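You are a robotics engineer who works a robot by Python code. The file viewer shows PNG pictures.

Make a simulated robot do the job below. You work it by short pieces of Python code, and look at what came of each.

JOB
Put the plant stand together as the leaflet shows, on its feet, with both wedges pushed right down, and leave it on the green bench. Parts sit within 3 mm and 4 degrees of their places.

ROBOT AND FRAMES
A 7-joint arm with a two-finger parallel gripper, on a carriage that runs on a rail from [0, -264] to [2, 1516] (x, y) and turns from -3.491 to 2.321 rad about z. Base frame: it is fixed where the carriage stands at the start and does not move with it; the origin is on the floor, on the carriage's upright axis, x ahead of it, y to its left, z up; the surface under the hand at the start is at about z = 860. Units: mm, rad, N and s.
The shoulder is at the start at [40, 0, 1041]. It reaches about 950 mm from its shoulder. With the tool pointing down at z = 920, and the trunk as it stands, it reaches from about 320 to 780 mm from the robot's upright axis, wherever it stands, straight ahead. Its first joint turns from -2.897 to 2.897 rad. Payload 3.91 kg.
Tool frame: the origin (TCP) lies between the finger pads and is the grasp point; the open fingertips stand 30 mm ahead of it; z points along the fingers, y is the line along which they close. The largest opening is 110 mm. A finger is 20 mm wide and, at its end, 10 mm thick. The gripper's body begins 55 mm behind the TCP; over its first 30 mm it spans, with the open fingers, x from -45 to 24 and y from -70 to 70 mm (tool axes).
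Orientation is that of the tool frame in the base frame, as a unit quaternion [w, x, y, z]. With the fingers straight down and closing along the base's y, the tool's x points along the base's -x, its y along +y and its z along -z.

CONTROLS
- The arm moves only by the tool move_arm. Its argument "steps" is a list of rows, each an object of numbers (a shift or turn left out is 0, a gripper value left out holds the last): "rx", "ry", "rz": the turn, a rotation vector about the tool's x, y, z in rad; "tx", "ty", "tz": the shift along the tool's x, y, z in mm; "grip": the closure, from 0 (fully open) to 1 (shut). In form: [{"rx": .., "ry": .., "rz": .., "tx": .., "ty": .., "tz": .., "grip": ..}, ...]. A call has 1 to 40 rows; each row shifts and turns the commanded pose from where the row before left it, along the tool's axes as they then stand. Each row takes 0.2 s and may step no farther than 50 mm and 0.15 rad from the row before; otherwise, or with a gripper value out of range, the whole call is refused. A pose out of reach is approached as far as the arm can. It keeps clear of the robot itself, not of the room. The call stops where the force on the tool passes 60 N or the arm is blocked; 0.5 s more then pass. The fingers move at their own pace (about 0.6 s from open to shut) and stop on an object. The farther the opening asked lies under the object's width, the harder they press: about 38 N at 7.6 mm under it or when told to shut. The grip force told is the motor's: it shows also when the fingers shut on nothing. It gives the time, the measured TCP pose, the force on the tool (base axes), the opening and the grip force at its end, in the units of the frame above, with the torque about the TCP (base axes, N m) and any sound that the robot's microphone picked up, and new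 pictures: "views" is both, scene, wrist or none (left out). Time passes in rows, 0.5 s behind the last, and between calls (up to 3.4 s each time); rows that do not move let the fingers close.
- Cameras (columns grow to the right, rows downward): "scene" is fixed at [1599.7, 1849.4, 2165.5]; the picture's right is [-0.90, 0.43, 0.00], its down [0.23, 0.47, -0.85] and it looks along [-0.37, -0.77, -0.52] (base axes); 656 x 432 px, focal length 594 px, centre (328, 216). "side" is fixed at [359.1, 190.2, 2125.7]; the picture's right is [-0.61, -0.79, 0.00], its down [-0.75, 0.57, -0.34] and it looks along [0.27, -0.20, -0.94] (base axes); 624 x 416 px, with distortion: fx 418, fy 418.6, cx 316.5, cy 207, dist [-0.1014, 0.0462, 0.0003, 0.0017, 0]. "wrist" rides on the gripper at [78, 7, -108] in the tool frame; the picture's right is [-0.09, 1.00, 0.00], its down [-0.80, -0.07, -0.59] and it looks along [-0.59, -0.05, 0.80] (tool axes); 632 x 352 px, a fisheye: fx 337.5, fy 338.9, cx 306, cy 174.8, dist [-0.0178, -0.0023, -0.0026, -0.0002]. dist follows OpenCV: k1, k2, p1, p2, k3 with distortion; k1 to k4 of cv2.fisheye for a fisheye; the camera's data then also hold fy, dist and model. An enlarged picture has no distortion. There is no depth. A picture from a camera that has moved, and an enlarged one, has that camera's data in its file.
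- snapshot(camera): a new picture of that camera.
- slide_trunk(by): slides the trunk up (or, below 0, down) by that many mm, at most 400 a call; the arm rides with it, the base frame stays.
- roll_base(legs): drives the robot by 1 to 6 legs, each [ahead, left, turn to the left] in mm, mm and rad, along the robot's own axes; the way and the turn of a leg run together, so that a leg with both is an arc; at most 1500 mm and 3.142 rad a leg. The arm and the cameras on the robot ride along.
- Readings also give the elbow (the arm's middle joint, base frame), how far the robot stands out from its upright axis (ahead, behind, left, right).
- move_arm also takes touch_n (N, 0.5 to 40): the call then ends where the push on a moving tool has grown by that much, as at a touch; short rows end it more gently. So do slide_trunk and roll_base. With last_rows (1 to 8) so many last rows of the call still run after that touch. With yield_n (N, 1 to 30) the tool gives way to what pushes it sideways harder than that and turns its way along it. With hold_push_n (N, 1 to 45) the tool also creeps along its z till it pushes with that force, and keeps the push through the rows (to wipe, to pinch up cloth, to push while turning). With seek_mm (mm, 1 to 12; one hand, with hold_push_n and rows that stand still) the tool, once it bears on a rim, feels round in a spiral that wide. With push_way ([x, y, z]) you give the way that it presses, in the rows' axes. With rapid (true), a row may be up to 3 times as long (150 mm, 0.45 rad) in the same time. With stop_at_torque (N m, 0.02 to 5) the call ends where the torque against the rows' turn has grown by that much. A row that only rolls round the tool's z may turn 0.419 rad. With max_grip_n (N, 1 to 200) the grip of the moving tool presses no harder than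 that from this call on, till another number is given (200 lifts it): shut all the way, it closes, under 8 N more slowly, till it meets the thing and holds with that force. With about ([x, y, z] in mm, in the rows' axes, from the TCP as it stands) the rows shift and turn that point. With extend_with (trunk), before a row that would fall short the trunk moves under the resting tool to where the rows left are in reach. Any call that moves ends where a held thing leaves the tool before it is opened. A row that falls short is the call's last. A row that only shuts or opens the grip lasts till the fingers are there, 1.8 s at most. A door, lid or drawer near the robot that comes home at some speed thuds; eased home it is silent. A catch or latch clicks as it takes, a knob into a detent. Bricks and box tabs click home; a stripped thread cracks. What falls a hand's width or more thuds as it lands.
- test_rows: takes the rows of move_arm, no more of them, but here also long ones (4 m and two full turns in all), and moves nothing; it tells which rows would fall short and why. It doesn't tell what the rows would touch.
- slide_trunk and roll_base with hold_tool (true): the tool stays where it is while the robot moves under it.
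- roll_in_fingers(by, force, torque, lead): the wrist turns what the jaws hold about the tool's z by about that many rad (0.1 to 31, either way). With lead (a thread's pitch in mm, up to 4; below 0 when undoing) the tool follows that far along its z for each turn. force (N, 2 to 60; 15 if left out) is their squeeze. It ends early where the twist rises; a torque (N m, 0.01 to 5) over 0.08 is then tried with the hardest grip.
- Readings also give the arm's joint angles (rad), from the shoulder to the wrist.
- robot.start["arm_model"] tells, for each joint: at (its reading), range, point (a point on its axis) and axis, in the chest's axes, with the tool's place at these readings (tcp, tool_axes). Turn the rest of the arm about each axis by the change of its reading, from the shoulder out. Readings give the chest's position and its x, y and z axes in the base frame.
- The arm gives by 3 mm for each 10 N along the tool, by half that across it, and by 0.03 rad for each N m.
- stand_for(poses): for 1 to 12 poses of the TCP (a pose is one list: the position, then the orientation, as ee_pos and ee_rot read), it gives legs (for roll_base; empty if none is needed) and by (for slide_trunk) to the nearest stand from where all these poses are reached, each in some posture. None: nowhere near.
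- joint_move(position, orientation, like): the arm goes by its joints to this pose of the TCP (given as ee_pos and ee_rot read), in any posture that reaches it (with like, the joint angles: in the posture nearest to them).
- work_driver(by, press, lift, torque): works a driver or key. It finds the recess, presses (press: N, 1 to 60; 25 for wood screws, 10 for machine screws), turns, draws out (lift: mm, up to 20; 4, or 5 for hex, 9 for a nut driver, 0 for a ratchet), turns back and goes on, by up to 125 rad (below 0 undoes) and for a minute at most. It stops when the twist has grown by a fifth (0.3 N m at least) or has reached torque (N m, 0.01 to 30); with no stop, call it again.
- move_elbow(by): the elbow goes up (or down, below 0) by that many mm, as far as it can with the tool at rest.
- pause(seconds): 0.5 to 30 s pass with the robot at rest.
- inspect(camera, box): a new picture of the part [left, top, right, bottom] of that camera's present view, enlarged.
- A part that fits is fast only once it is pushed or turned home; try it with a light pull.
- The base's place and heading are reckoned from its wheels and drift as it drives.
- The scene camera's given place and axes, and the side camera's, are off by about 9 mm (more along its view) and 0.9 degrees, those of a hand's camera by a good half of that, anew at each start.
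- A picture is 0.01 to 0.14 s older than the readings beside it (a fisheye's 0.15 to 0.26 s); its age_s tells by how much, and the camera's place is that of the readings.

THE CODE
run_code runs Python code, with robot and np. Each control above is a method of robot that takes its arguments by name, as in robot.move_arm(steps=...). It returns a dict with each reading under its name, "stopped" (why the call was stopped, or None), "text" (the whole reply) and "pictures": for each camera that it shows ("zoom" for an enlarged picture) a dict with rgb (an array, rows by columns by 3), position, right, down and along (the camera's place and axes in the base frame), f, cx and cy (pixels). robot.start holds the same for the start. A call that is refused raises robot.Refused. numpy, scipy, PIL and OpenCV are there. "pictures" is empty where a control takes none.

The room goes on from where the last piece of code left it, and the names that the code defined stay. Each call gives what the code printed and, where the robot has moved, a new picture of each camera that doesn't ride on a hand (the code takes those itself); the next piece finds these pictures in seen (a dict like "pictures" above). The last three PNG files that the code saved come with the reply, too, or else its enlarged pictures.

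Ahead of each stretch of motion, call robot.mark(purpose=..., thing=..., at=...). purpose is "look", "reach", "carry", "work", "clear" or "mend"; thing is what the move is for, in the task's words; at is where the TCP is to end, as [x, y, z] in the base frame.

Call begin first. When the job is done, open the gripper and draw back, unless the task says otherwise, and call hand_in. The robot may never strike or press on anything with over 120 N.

Request:
begin()

```text
The code runs in /workdir/runs/start0.
t: 0.0
ee_pos: [410.0, -209.3, 1174.1]
ee_rot: [-0.001, 0.0, 1.0, 0.0]
ft_force: [0.3, 0.6, 1.1]
wrist_torque: [-0.01, 0.0, 0.0]
opening: 109.7
gripper_force: 0.0
joint angles: [0.438, 0.073, -0.08, 1.707, 0.005, 1.361, -0.518]
elbow: [99.2, -28.8, 1420.4]
trunk travel left (down, up): [-486.0, 104.0]
robot x, y, heading: [1.9, -2.4, 0.006]
stands out: [464.0, 209.0, 1726.0, 475.0]
chest position: [0.4, -0.7, 1041.8]
chest axes: [[1.0, 0.0, 0.0], [0.0, 1.0, 0.0], [0.0, 0.0, 1.0]]
at 0 s; pictures: scene, side
```

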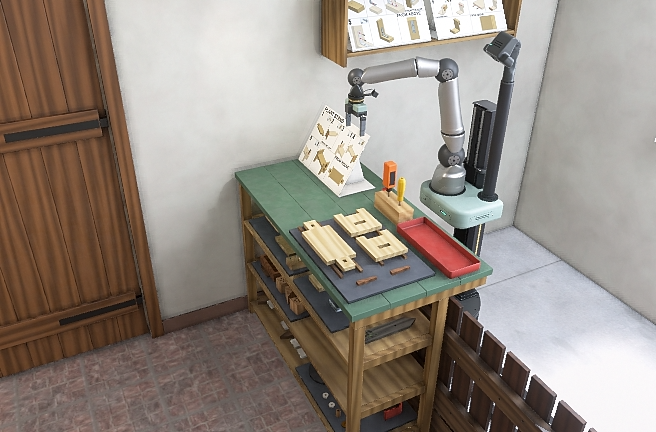

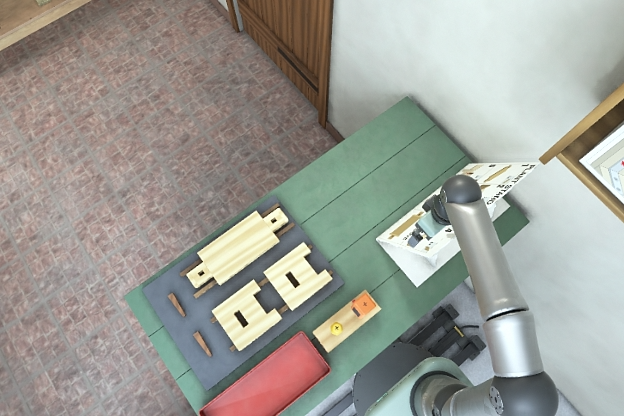

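```python
from PIL import Image
import cv2
print(robot.start.keys())
print(robot.start['arm_model'])
def save(p,name,scale=1):
    im=Image.fromarray(p['rgb'])
    if scale!=1: im=im.resize((int(im.width*scale),int(im.height*scale)),Image.LANCZOS)
    im.save(name)
r=robot.inspect(camera='scene',box=[290,100,380,200]); print(r['text']); p=r['pictures']['zoom']; print(p['rgb'].shape); save(p,'a.png')
r=robot.inspect(camera='scene',box=[340,0,520,60]); p=r['pictures']['zoom']; save(p,'b.png')
r=robot.inspect(camera='side',box=[140,190,400,400]); p=r['pictures']['zoom']; save(p,'c.png')
print({k:v for k,v in p.items() if k!='rgb'})
```

```text
dict_keys(['stopped', 'text', 't', 'ee_pos', 'ee_rot', 'ft_force', 'wrist_torque', 'opening', 'gripper_force', 'joint angles', 'elbow', 'trunk travel left (down, up)', 'robot x, y, heading', 'stands out', 'chest position', 'chest axes', 'pictures', 'arm_model'])
{'at': [0.4379, 0.07365, -0.08011, 1.70728, 0.00611, 1.36101, -0.51889], 'range': [[-2.86234, 2.86234], [-1.46608, 2.05949], [-2.56563, 2.56563], [0.03491, 2.56563], [-2.86234, 2.86234], [-2.00713, 2.00713], [-3.00197, 3.00197]], 'point': [[40.0, 0.0, -160.0], [40.0, 0.0, 0.0], [47.6, -3.6, 113.7], [98.1, -30.5, 376.2], [202.8, -90.1, 389.2], [410.7, -208.9, 338.2], [410.7, -208.9, 268.2]], 'axis': [[0.0, 0.0, -1.0], [0.424, 0.9057, 0.0], [0.0666, -0.0312, 0.9973], [0.4949, 0.8689, -0.0059], [0.8493, -0.4851, -0.2083], [0.496, 0.8683, 0.0], [0.0, 0.0, -1.0]], 'slides': [False, False, False, False, False, False, False], 'tcp': [410.7, -208.9, 133.2], 'tool_axes': [[-1.0, 0.0001, 0.0], [0.0001, 1.0, 0.0], [0.0, 0.0, -1.0]]}
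4.32 times; it has an f, cx and cy of its own
(432, 656, 3)
{'position': array([ 359.1,  190.2, 2125.7]), 'right': array([-0.6068, -0.7948,  0.    ]), 'down': array([-0.7483,  0.5713, -0.3372]), 'along': array([ 0.268 , -0.2046, -0.9414]), 'f': 796.7, 'cx': 405.3, 'cy': 32.9, 'age_s': 0.136}
at 0 s; pictures: a.png, b.png, c.png
```

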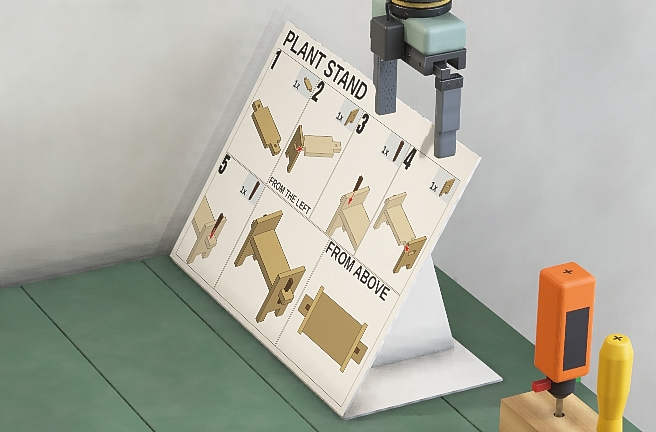

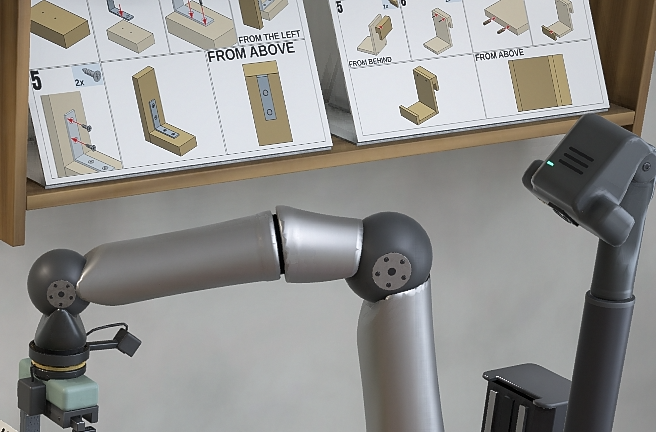

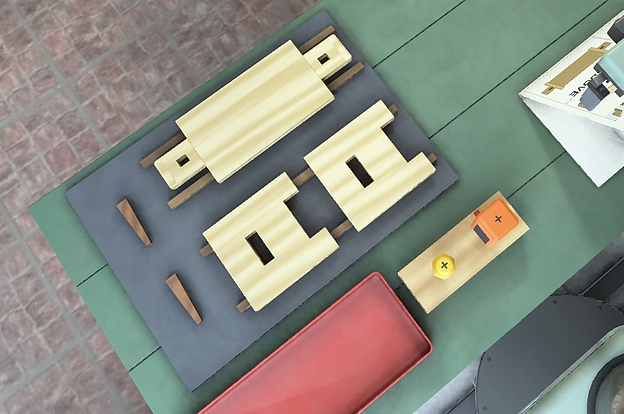

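```python
r=robot.inspect(camera='scene',box=[302,110,350,158]); p=r['pictures']['zoom']; save(p,'a.png',2)
r=robot.inspect(camera='scene',box=[326,125,374,173]); p=r['pictures']['zoom']; save(p,'b.png',2)
r=robot.inspect(camera='scene',box=[298,140,356,198]); p=r['pictures']['zoom']; save(p,'c.png',2)
print(r['text'])
```

```text
7.45 times; it has an f, cx and cy of its own
at 0 s; pictures: a.png, b.png, c.png
```

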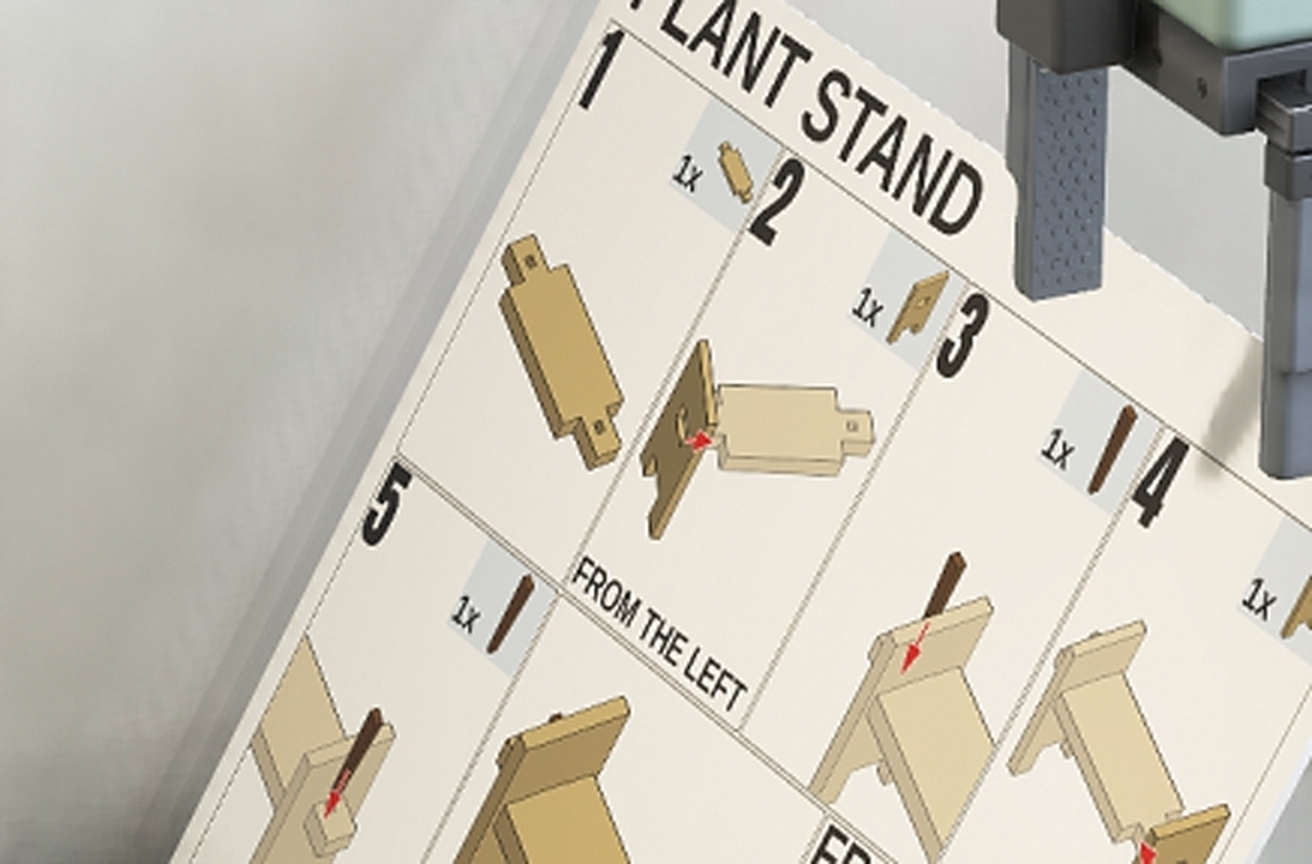

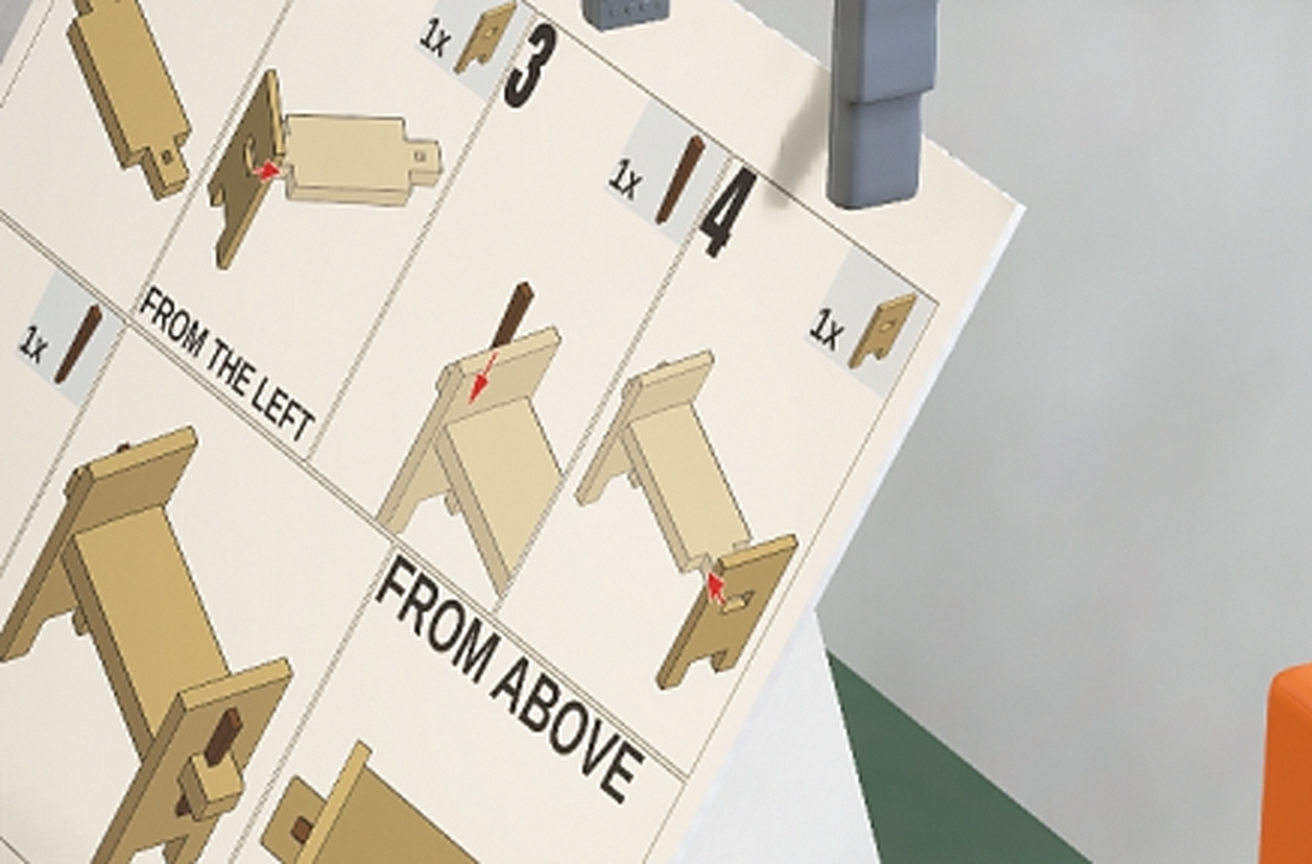

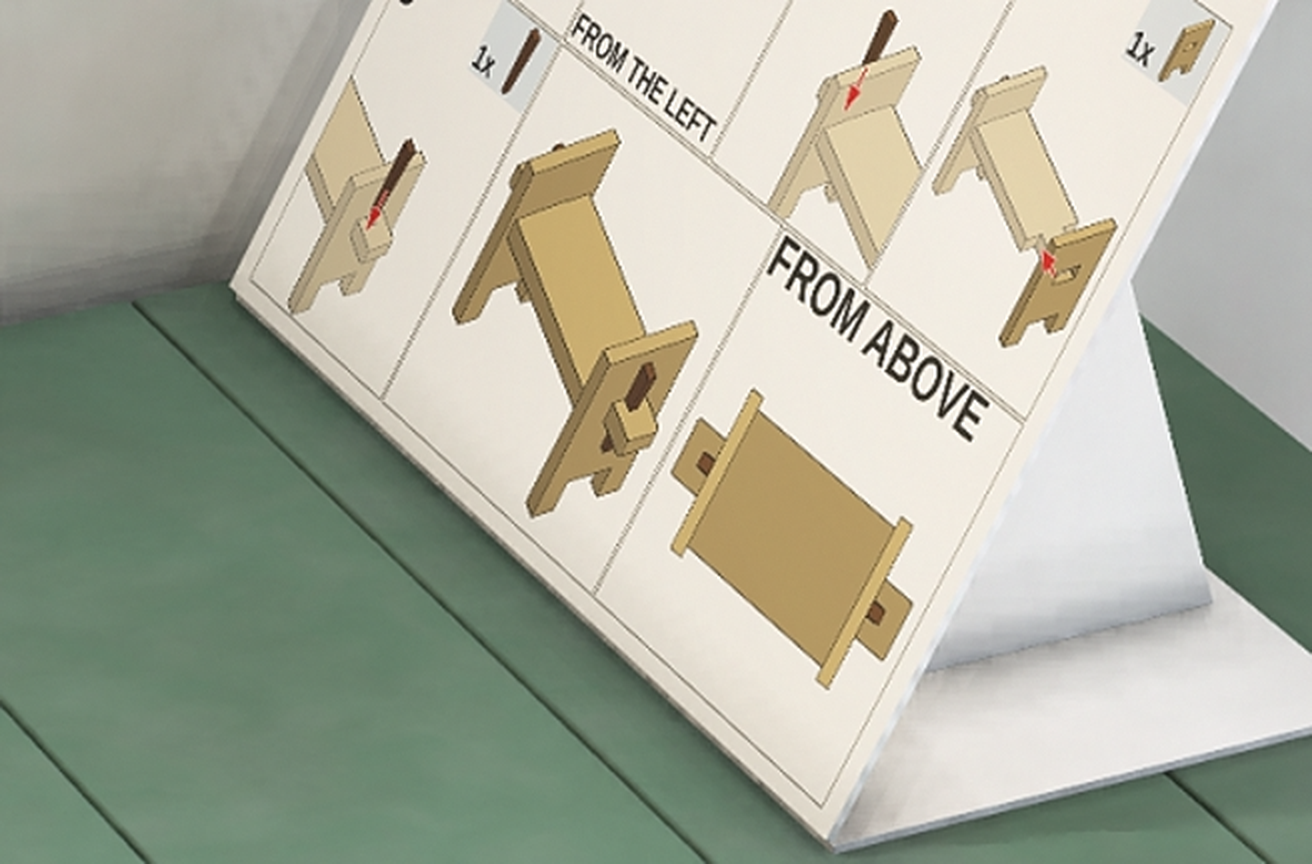

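```python
r=robot.inspect(camera='scene',box=[285,200,440,305]); p=r['pictures']['zoom']; save(p,'a.png',2); sc_all=p
r=robot.inspect(camera='side',box=[170,195,310,305]); p=r['pictures']['zoom']; save(p,'b.png',2); sd_shelf=p
r=robot.inspect(camera='side',box=[195,235,345,360]); p=r['pictures']['zoom']; save(p,'c.png',2); sd_ends=p
print(r['text'])
```

```text
3.23 times; it has an f, cx and cy of its own
at 0 s; pictures: a.png, b.png, c.png
```

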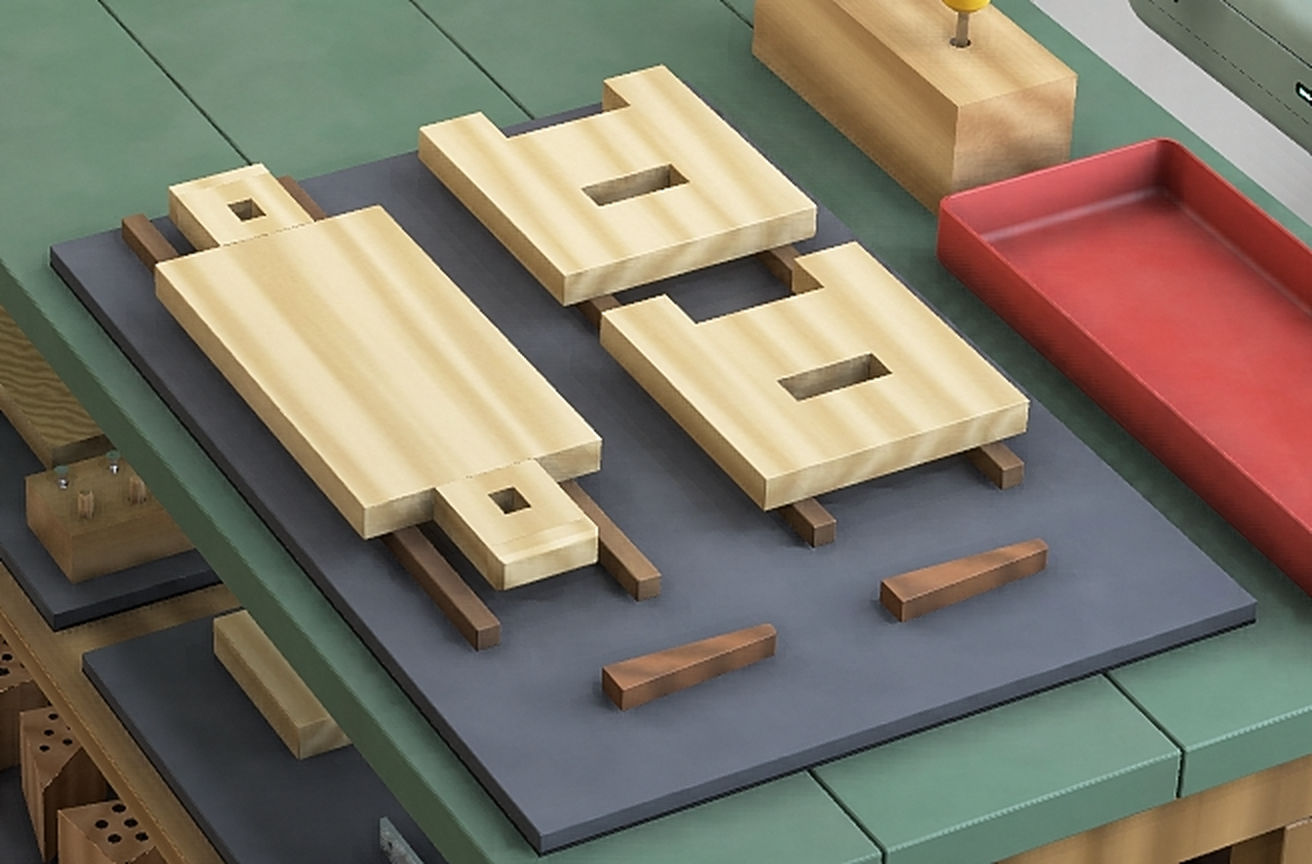

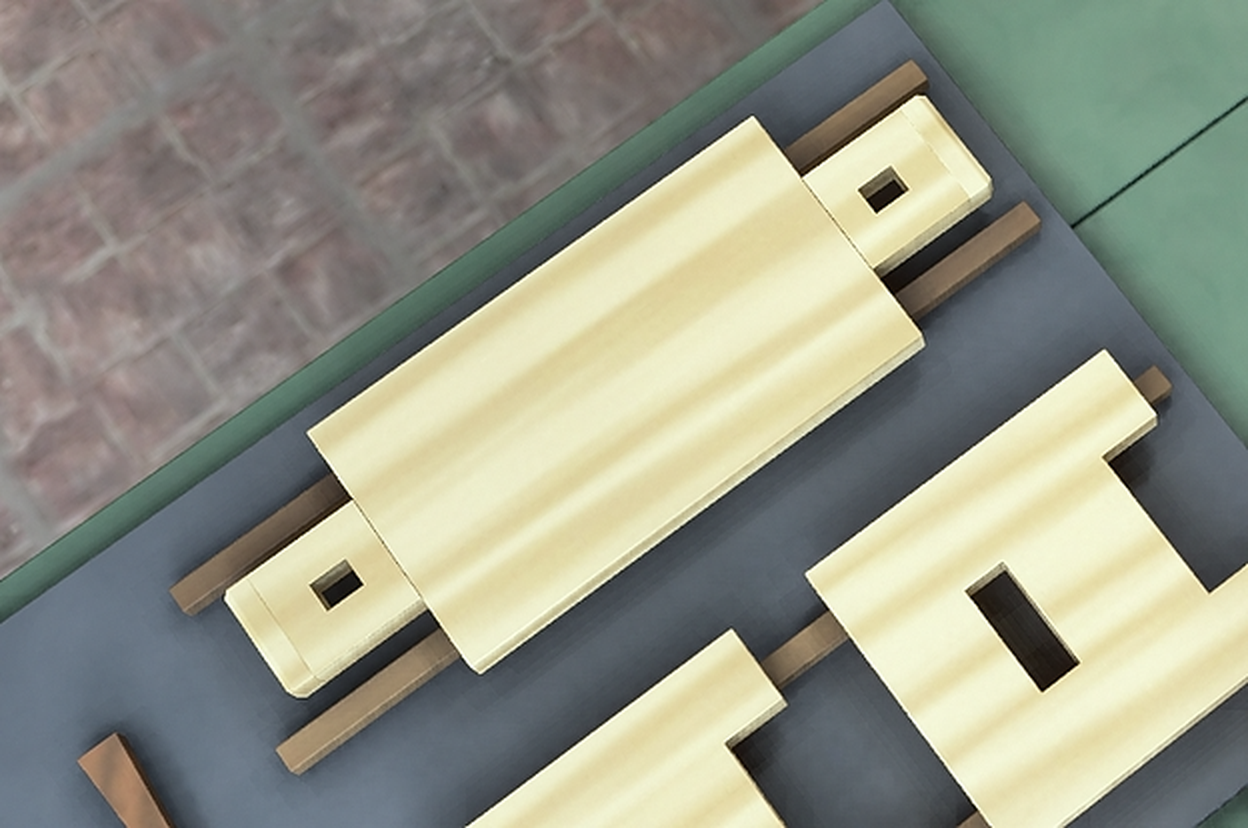

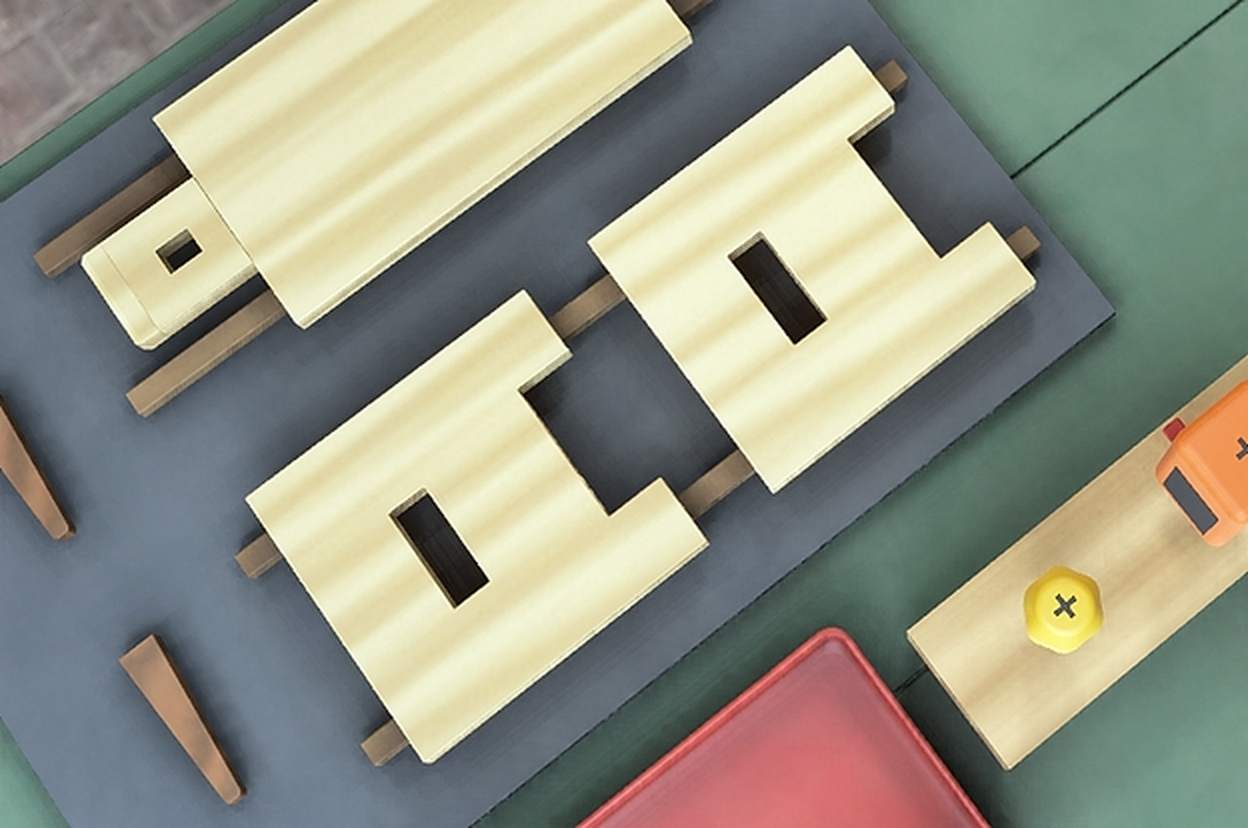

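```python
r=robot.snapshot(camera='wrist'); print(r['text']); p=r['pictures']['wrist']; save(p,'a.png',2); print({k:v for k,v in p.items() if k!='rgb'})
r=robot.snapshot(camera='side'); p=r['pictures']['side']; save(p,'b.png',2); print({k:v for k,v in p.items() if k!='rgb'})
r=robot.snapshot(camera='scene'); p=r['pictures']['scene']; save(p,'c.png',2); print({k:v for k,v in p.items() if k!='rgb'})
```

```text
taken
{'position': array([ 332.7, -202.2, 1282.4]), 'right': array([8.750e-02, 9.962e-01, 9.000e-04]), 'down': array([ 0.8013, -0.0709,  0.5941]), 'along': array([ 0.5919, -0.0512, -0.8044]), 'f': 337.5, 'cx': 306.0, 'cy': 174.8, 'fy': 338.9, 'dist': array([-0.0178, -0.0023, -0.0026, -0.0002]), 'model': 'fisheye', 'age_s': 0.185}
{'position': array([ 359.1,  190.2, 2125.7]), 'right': array([-0.6068, -0.7948,  0.    ]), 'down': array([-0.7483,  0.5713, -0.3372]), 'along': array([ 0.268 , -0.2046, -0.9414]), 'f': 418.0, 'cx': 316.5, 'cy': 207.0, 'fy': 418.6, 'dist': array([-0.1014,  0.0462,  0.0003,  0.0017,  0.    ]), 'model': 'radial', 'age_s': 0.136}
{'position': array([1599.7, 1849.4, 2165.5]), 'right': array([-0.9023,  0.4311,  0.    ]), 'down': array([ 0.2263,  0.4736, -0.8512]), 'along': array([-0.3669, -0.768 , -0.5249]), 'f': 593.5, 'cx': 328.0, 'cy': 216.0, 'age_s': 0.113}
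at 0 s; pictures: a.png, b.png, c.png
```

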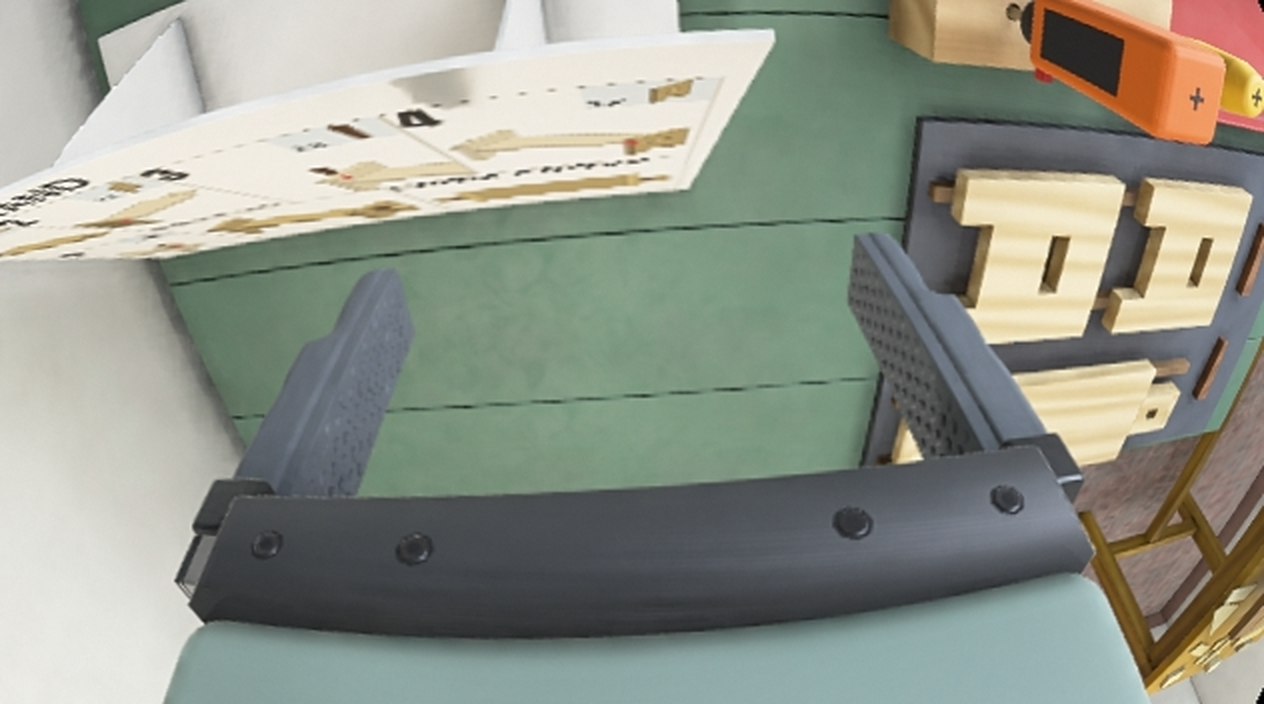

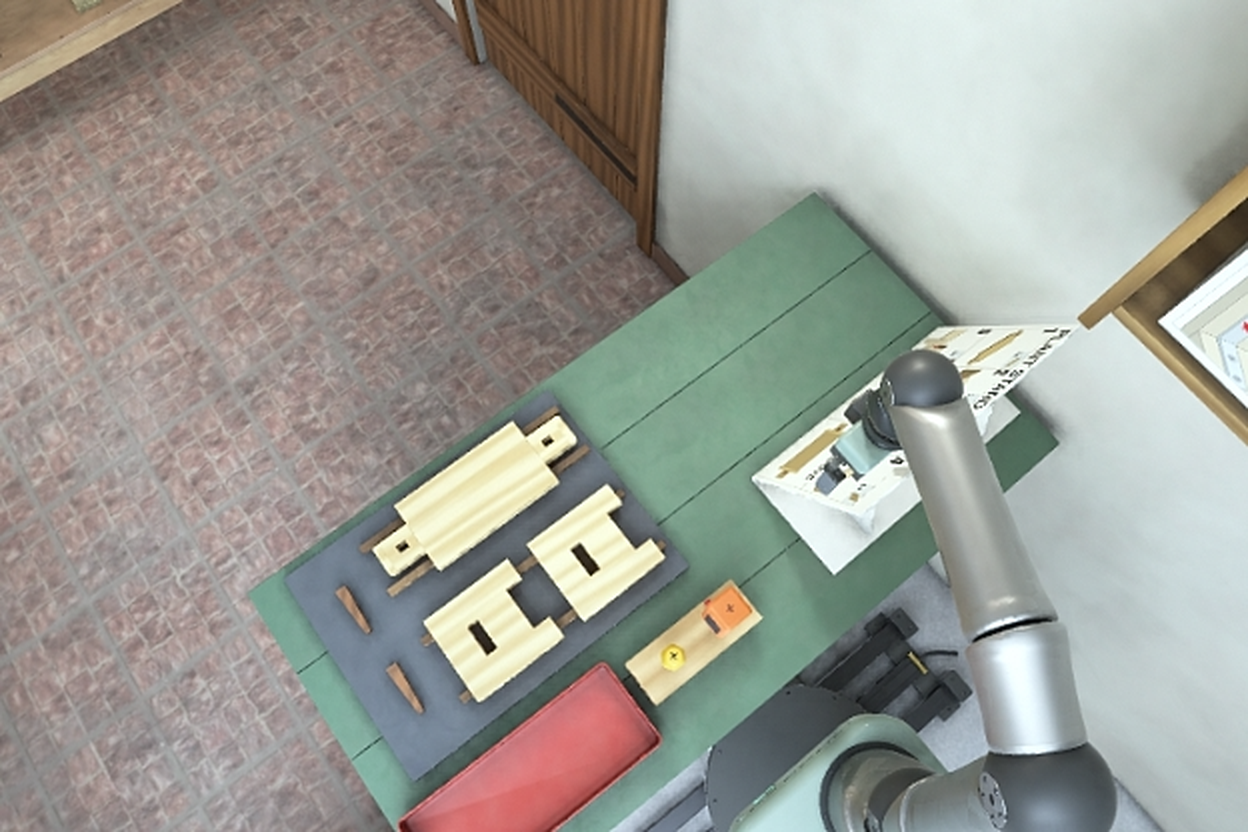

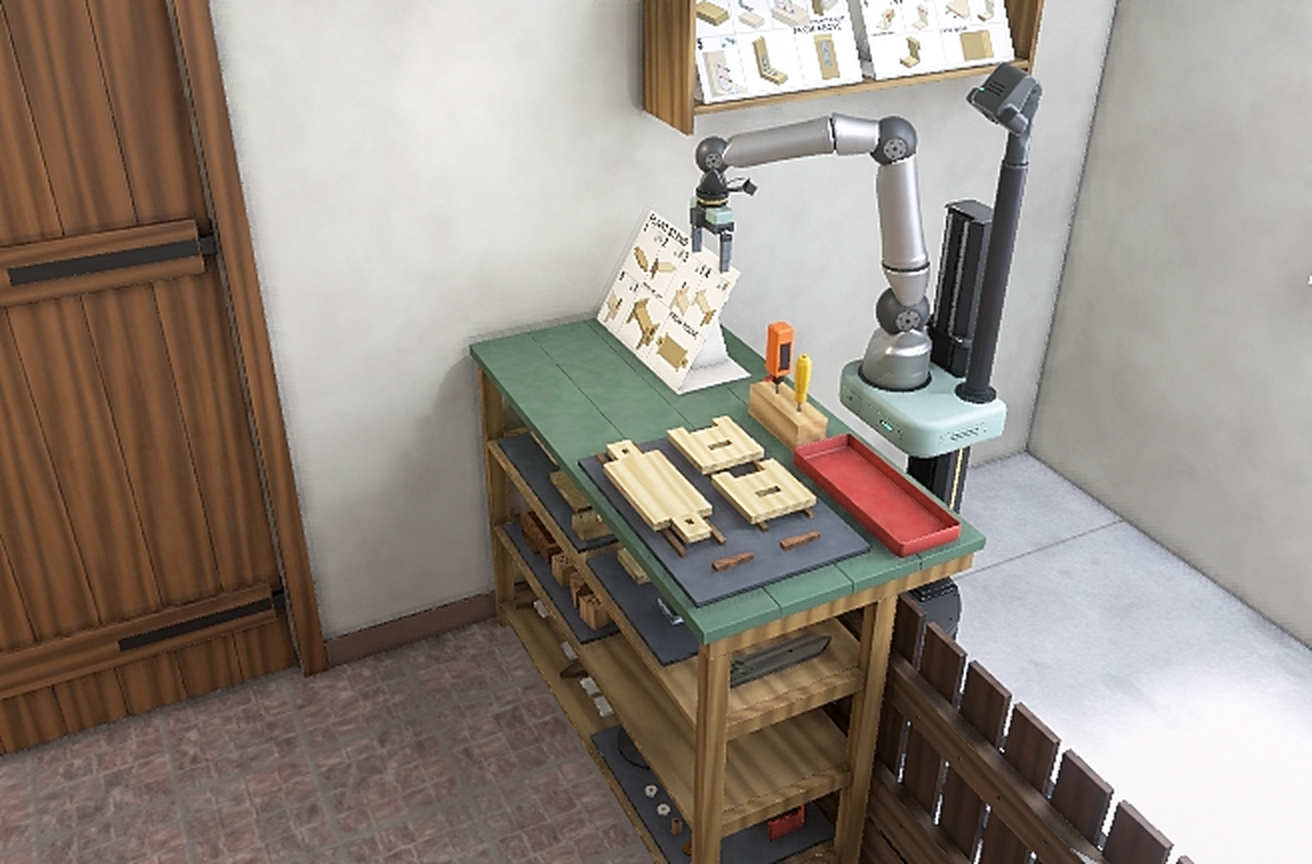

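```python
from scipy.spatial.transform import Rotation as Rot
from scipy.optimize import least_squares
def zoom(cam,cx,cy,z=6):
    W,H={'scene':(656,432),'side':(624,416),'wrist':(632,352)}[cam]
    w,h=W/z,H/z
    box=[int(round(cx-w/2)),int(round(cy-h/2)),int(round(cx+w/2)),int(round(cy+h/2))]
    box=[max(0,box[0]),max(0,box[1]),min(W,box[2]),min(H,box[3])]
    r=robot.inspect(camera=cam,box=box); p=r['pictures']['zoom']; p['cam']=cam
    return p
z1=zoom('side',200,278); save(z1,'a.png',2)
z2=zoom('side',274,222); save(z2,'b.png',2)
z3=zoom('scene',350,268); save(z3,'c.png',2)
for z in (z1,z2,z3): print({k:v for k,v in z.items() if k!='rgb'})
```

```text
{'position': array([ 359.1,  190.2, 2125.7]), 'right': array([-0.6068, -0.7948,  0.    ]), 'down': array([-0.7483,  0.5713, -0.3372]), 'along': array([ 0.268 , -0.2046, -0.9414]), 'f': 2394.8, 'cx': 991.8, 'cy': -206.8, 'age_s': 0.136, 'cam': 'side'}
{'position': array([ 359.1,  190.2, 2125.7]), 'right': array([-0.6068, -0.7948,  0.    ]), 'down': array([-0.7483,  0.5713, -0.3372]), 'along': array([ 0.268 , -0.2046, -0.9414]), 'f': 2456.5, 'cx': 563.7, 'cy': 118.1, 'age_s': 0.136, 'cam': 'side'}
{'position': array([1599.7, 1849.4, 2165.5]), 'right': array([-0.9023,  0.4311,  0.    ]), 'down': array([ 0.2263,  0.4736, -0.8512]), 'along': array([-0.3669, -0.768 , -0.5249]), 'f': 3539.2, 'cx': 196.8, 'cy': -94.1, 'age_s': 0.113, 'cam': 'scene'}
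at 0 s; pictures: a.png, b.png, c.png
```

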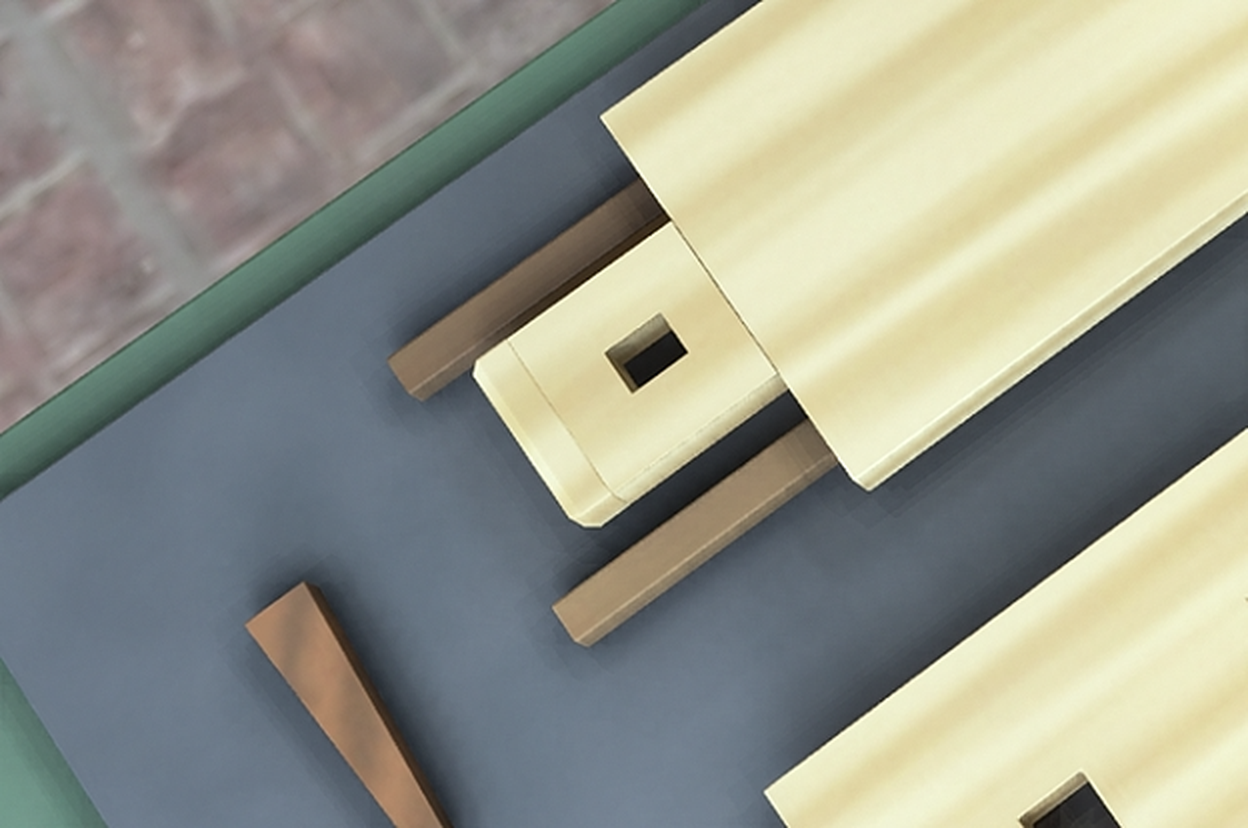

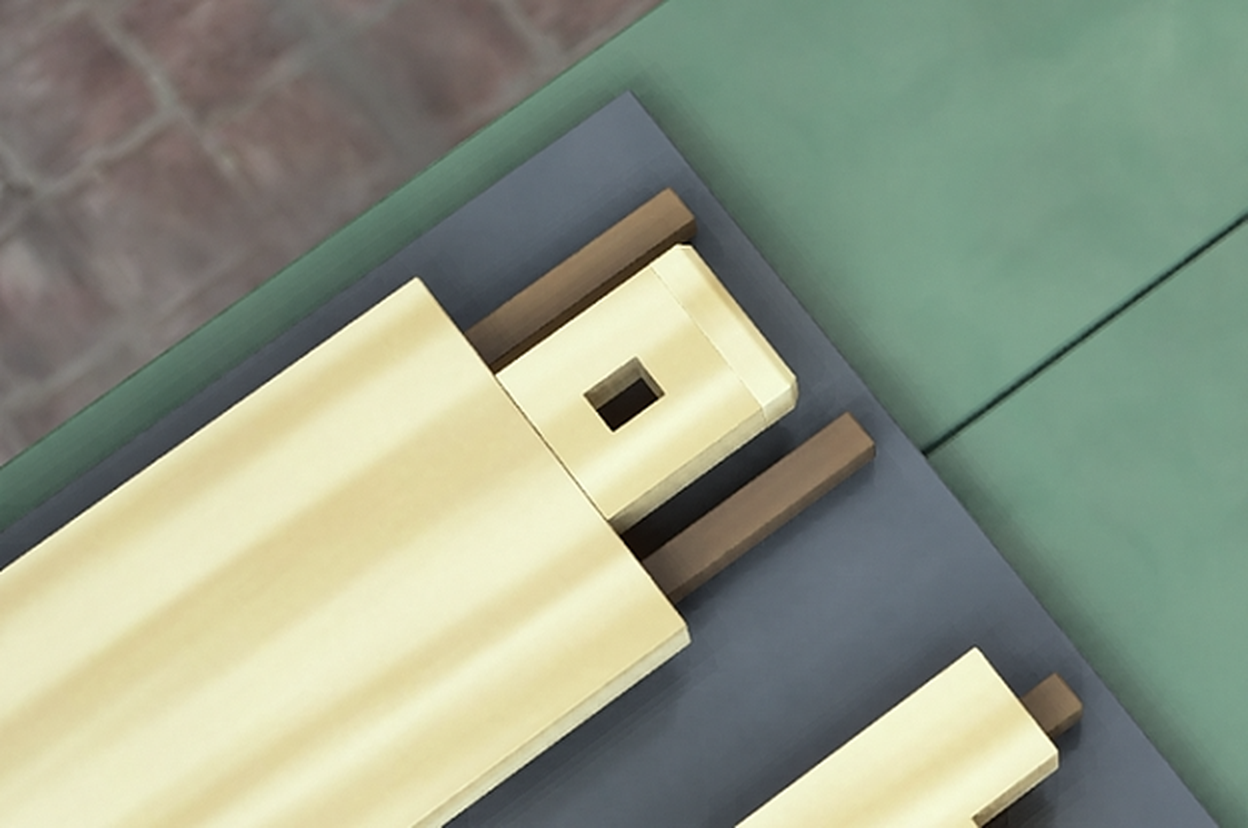

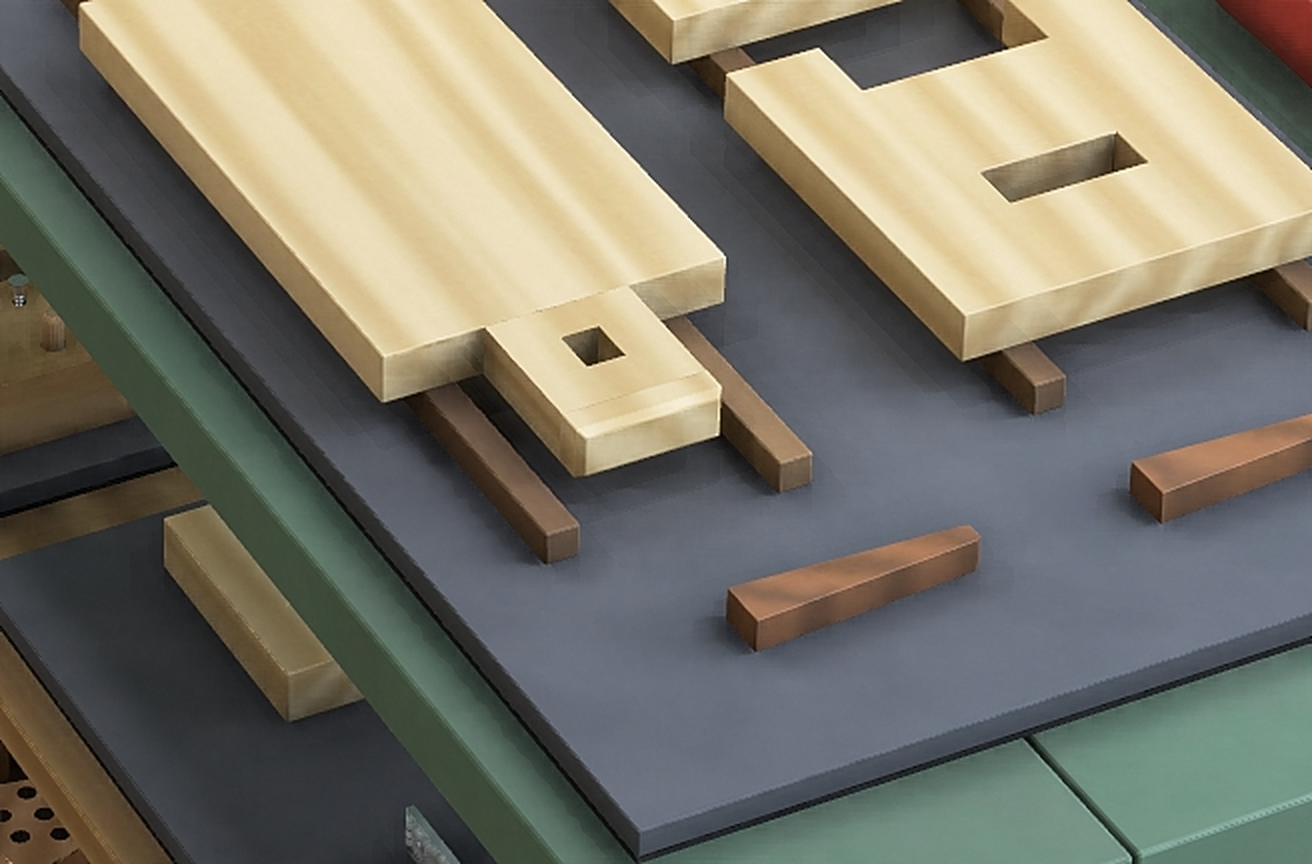

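```python
np.set_printoptions(precision=2,suppress=True,linewidth=160)
def camR(p):
    R=np.array([p['right'],p['down'],p['along']]).T
    u,s,vt=np.linalg.svd(R); return u@vt
def ray(p,uv,s=2):
    d=camR(p)@np.array([(uv[0]/s-p['cx'])/p['f'],(uv[1]/s-p['cy'])/p['f'],1]); return np.array(p['position'],float),d/np.linalg.norm(d)
def tri(rays):
    A=np.zeros((3,3));b=np.zeros(3)
    for o,d in rays:
        M=np.eye(3)-np.outer(d,d);A+=M;b+=M@o
    X=np.linalg.solve(A,b)
    return X,[np.linalg.norm(np.cross(X-o,d)) for o,d in rays]
def onz(p,uv,z,s=2):
    o,d=ray(p,uv,s); return o+d*(z-o[2])/d[2]
pairs={'shelf':[((156,264),(753,115)),((380,205),(922,333)),((601,438),(472,665)),((365,507),(307,432))],
'R':[((419,128),(849,45)),((664,65),(1034,279)),((816,206),(771,489)),((565,276),(587,241))],
'L':[((601,311),(523,290)),((857,241),(705,540)),((1028,401),(424,760)),((766,479),(245,498))]}
for k,v in pairs.items():
    P=[]
    for a,b in v:
        X,e=tri([ray(sc_all,a),ray(sd_shelf if k=='shelf' else sd_ends,b)]); P.append(X); print(k,X,np.round(e,1))
    print([round(np.linalg.norm(P[i]-P[(i+1)%4]),1) for i in range(4)])
    Q=[onz(sd_shelf if k=='shelf' else sd_ends,b,898) for a,b in v]; print(np.array(Q)); print([round(np.linalg.norm(Q[i]-Q[(i+1)%4]),1) for i in range(4)])
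    Q=[onz(sc_all,a,898) for a,b in v]; print(np.array(Q)); print([round(np.linalg.norm(Q[i]-Q[(i+1)%4]),1) for i in range(4)])
zg1=zoom('scene',356,112); save(zg1,'a.png',2)
zg2=zoom('side',425,225); save(zg2,'b.png',2)
zw=zoom('wrist',540,135,3); save(zw,'c.png',2)
```

```text
shelf [838.01  65.42 886.58] [22.6 22.6]
shelf [717.14  63.28 886.42] [23.8 23.8]
shelf [713.17 285.96 891.5 ] [23.7 23.7]
shelf [833.55 288.85 891.55] [22.8 22.8]
[np.float64(120.9), np.float64(222.8), np.float64(120.4), np.float64(223.5)]
[[813.73  79.61 898.  ]
 [693.64  78.31 898.  ]
 [691.32 298.68 898.  ]
 [811.24 300.7  898.  ]]
[np.float64(120.1), np.float64(220.4), np.float64(119.9), np.float64(221.1)]
[[857.57  58.47 898.  ]
 [739.36  57.34 898.  ]
 [733.94 275.49 898.  ]
 [852.08 277.19 898.  ]]
[np.float64(118.2), np.float64(218.2), np.float64(118.1), np.float64(218.8)]
R [667.02   6.13 884.97] [24.9 24.9]
R [526.32   4.7  886.34] [25.7 25.7]
R [523.88 156.52 889.68] [26.4 26.4]
R [664.55 159.12 888.69] [24.7 24.7]
[np.float64(140.7), np.float64(151.9), np.float64(140.7), np.float64(153.1)]
[[642.99  22.8  898.  ]
 [503.85  21.61 898.  ]
 [501.23 171.89 898.  ]
 [641.64 173.41 898.  ]]
[np.float64(139.1), np.float64(150.3), np.float64(140.4), np.float64(150.6)]
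[[691.29   1.73 898.  ]
 [552.85   0.53 898.  ]
 [549.9  148.86 898.  ]
 [687.53 151.16 898.  ]]
[np.float64(138.4), np.float64(148.4), np.float64(137.6), np.float64(149.5)]
L [663.74 195.16 890.55] [25.1 25.1]
L [523.13 193.22 891.27] [25.8 25.8]
L [521.37 343.29 893.6 ] [25.5 25.5]
L [661.11 346.3  893.13] [24.5 24.5]
[np.float64(140.6), np.float64(150.1), np.float64(139.8), np.float64(151.2)]
[[640.89 209.37 898.  ]
 [501.19 207.98 898.  ]
 [500.03 357.41 898.  ]
 [639.54 359.46 898.  ]]
[np.float64(139.7), np.float64(149.4), np.float64(139.5), np.float64(150.1)]
[[686.07 184.77 898.  ]
 [547.8  184.28 898.  ]
 [545.5  333.34 898.  ]
 [682.62 334.85 898.  ]]
[np.float64(138.3), np.float64(149.1), np.float64(137.1), np.float64(150.1)]
at 0 s; pictures: a.png, b.png, c.png
```

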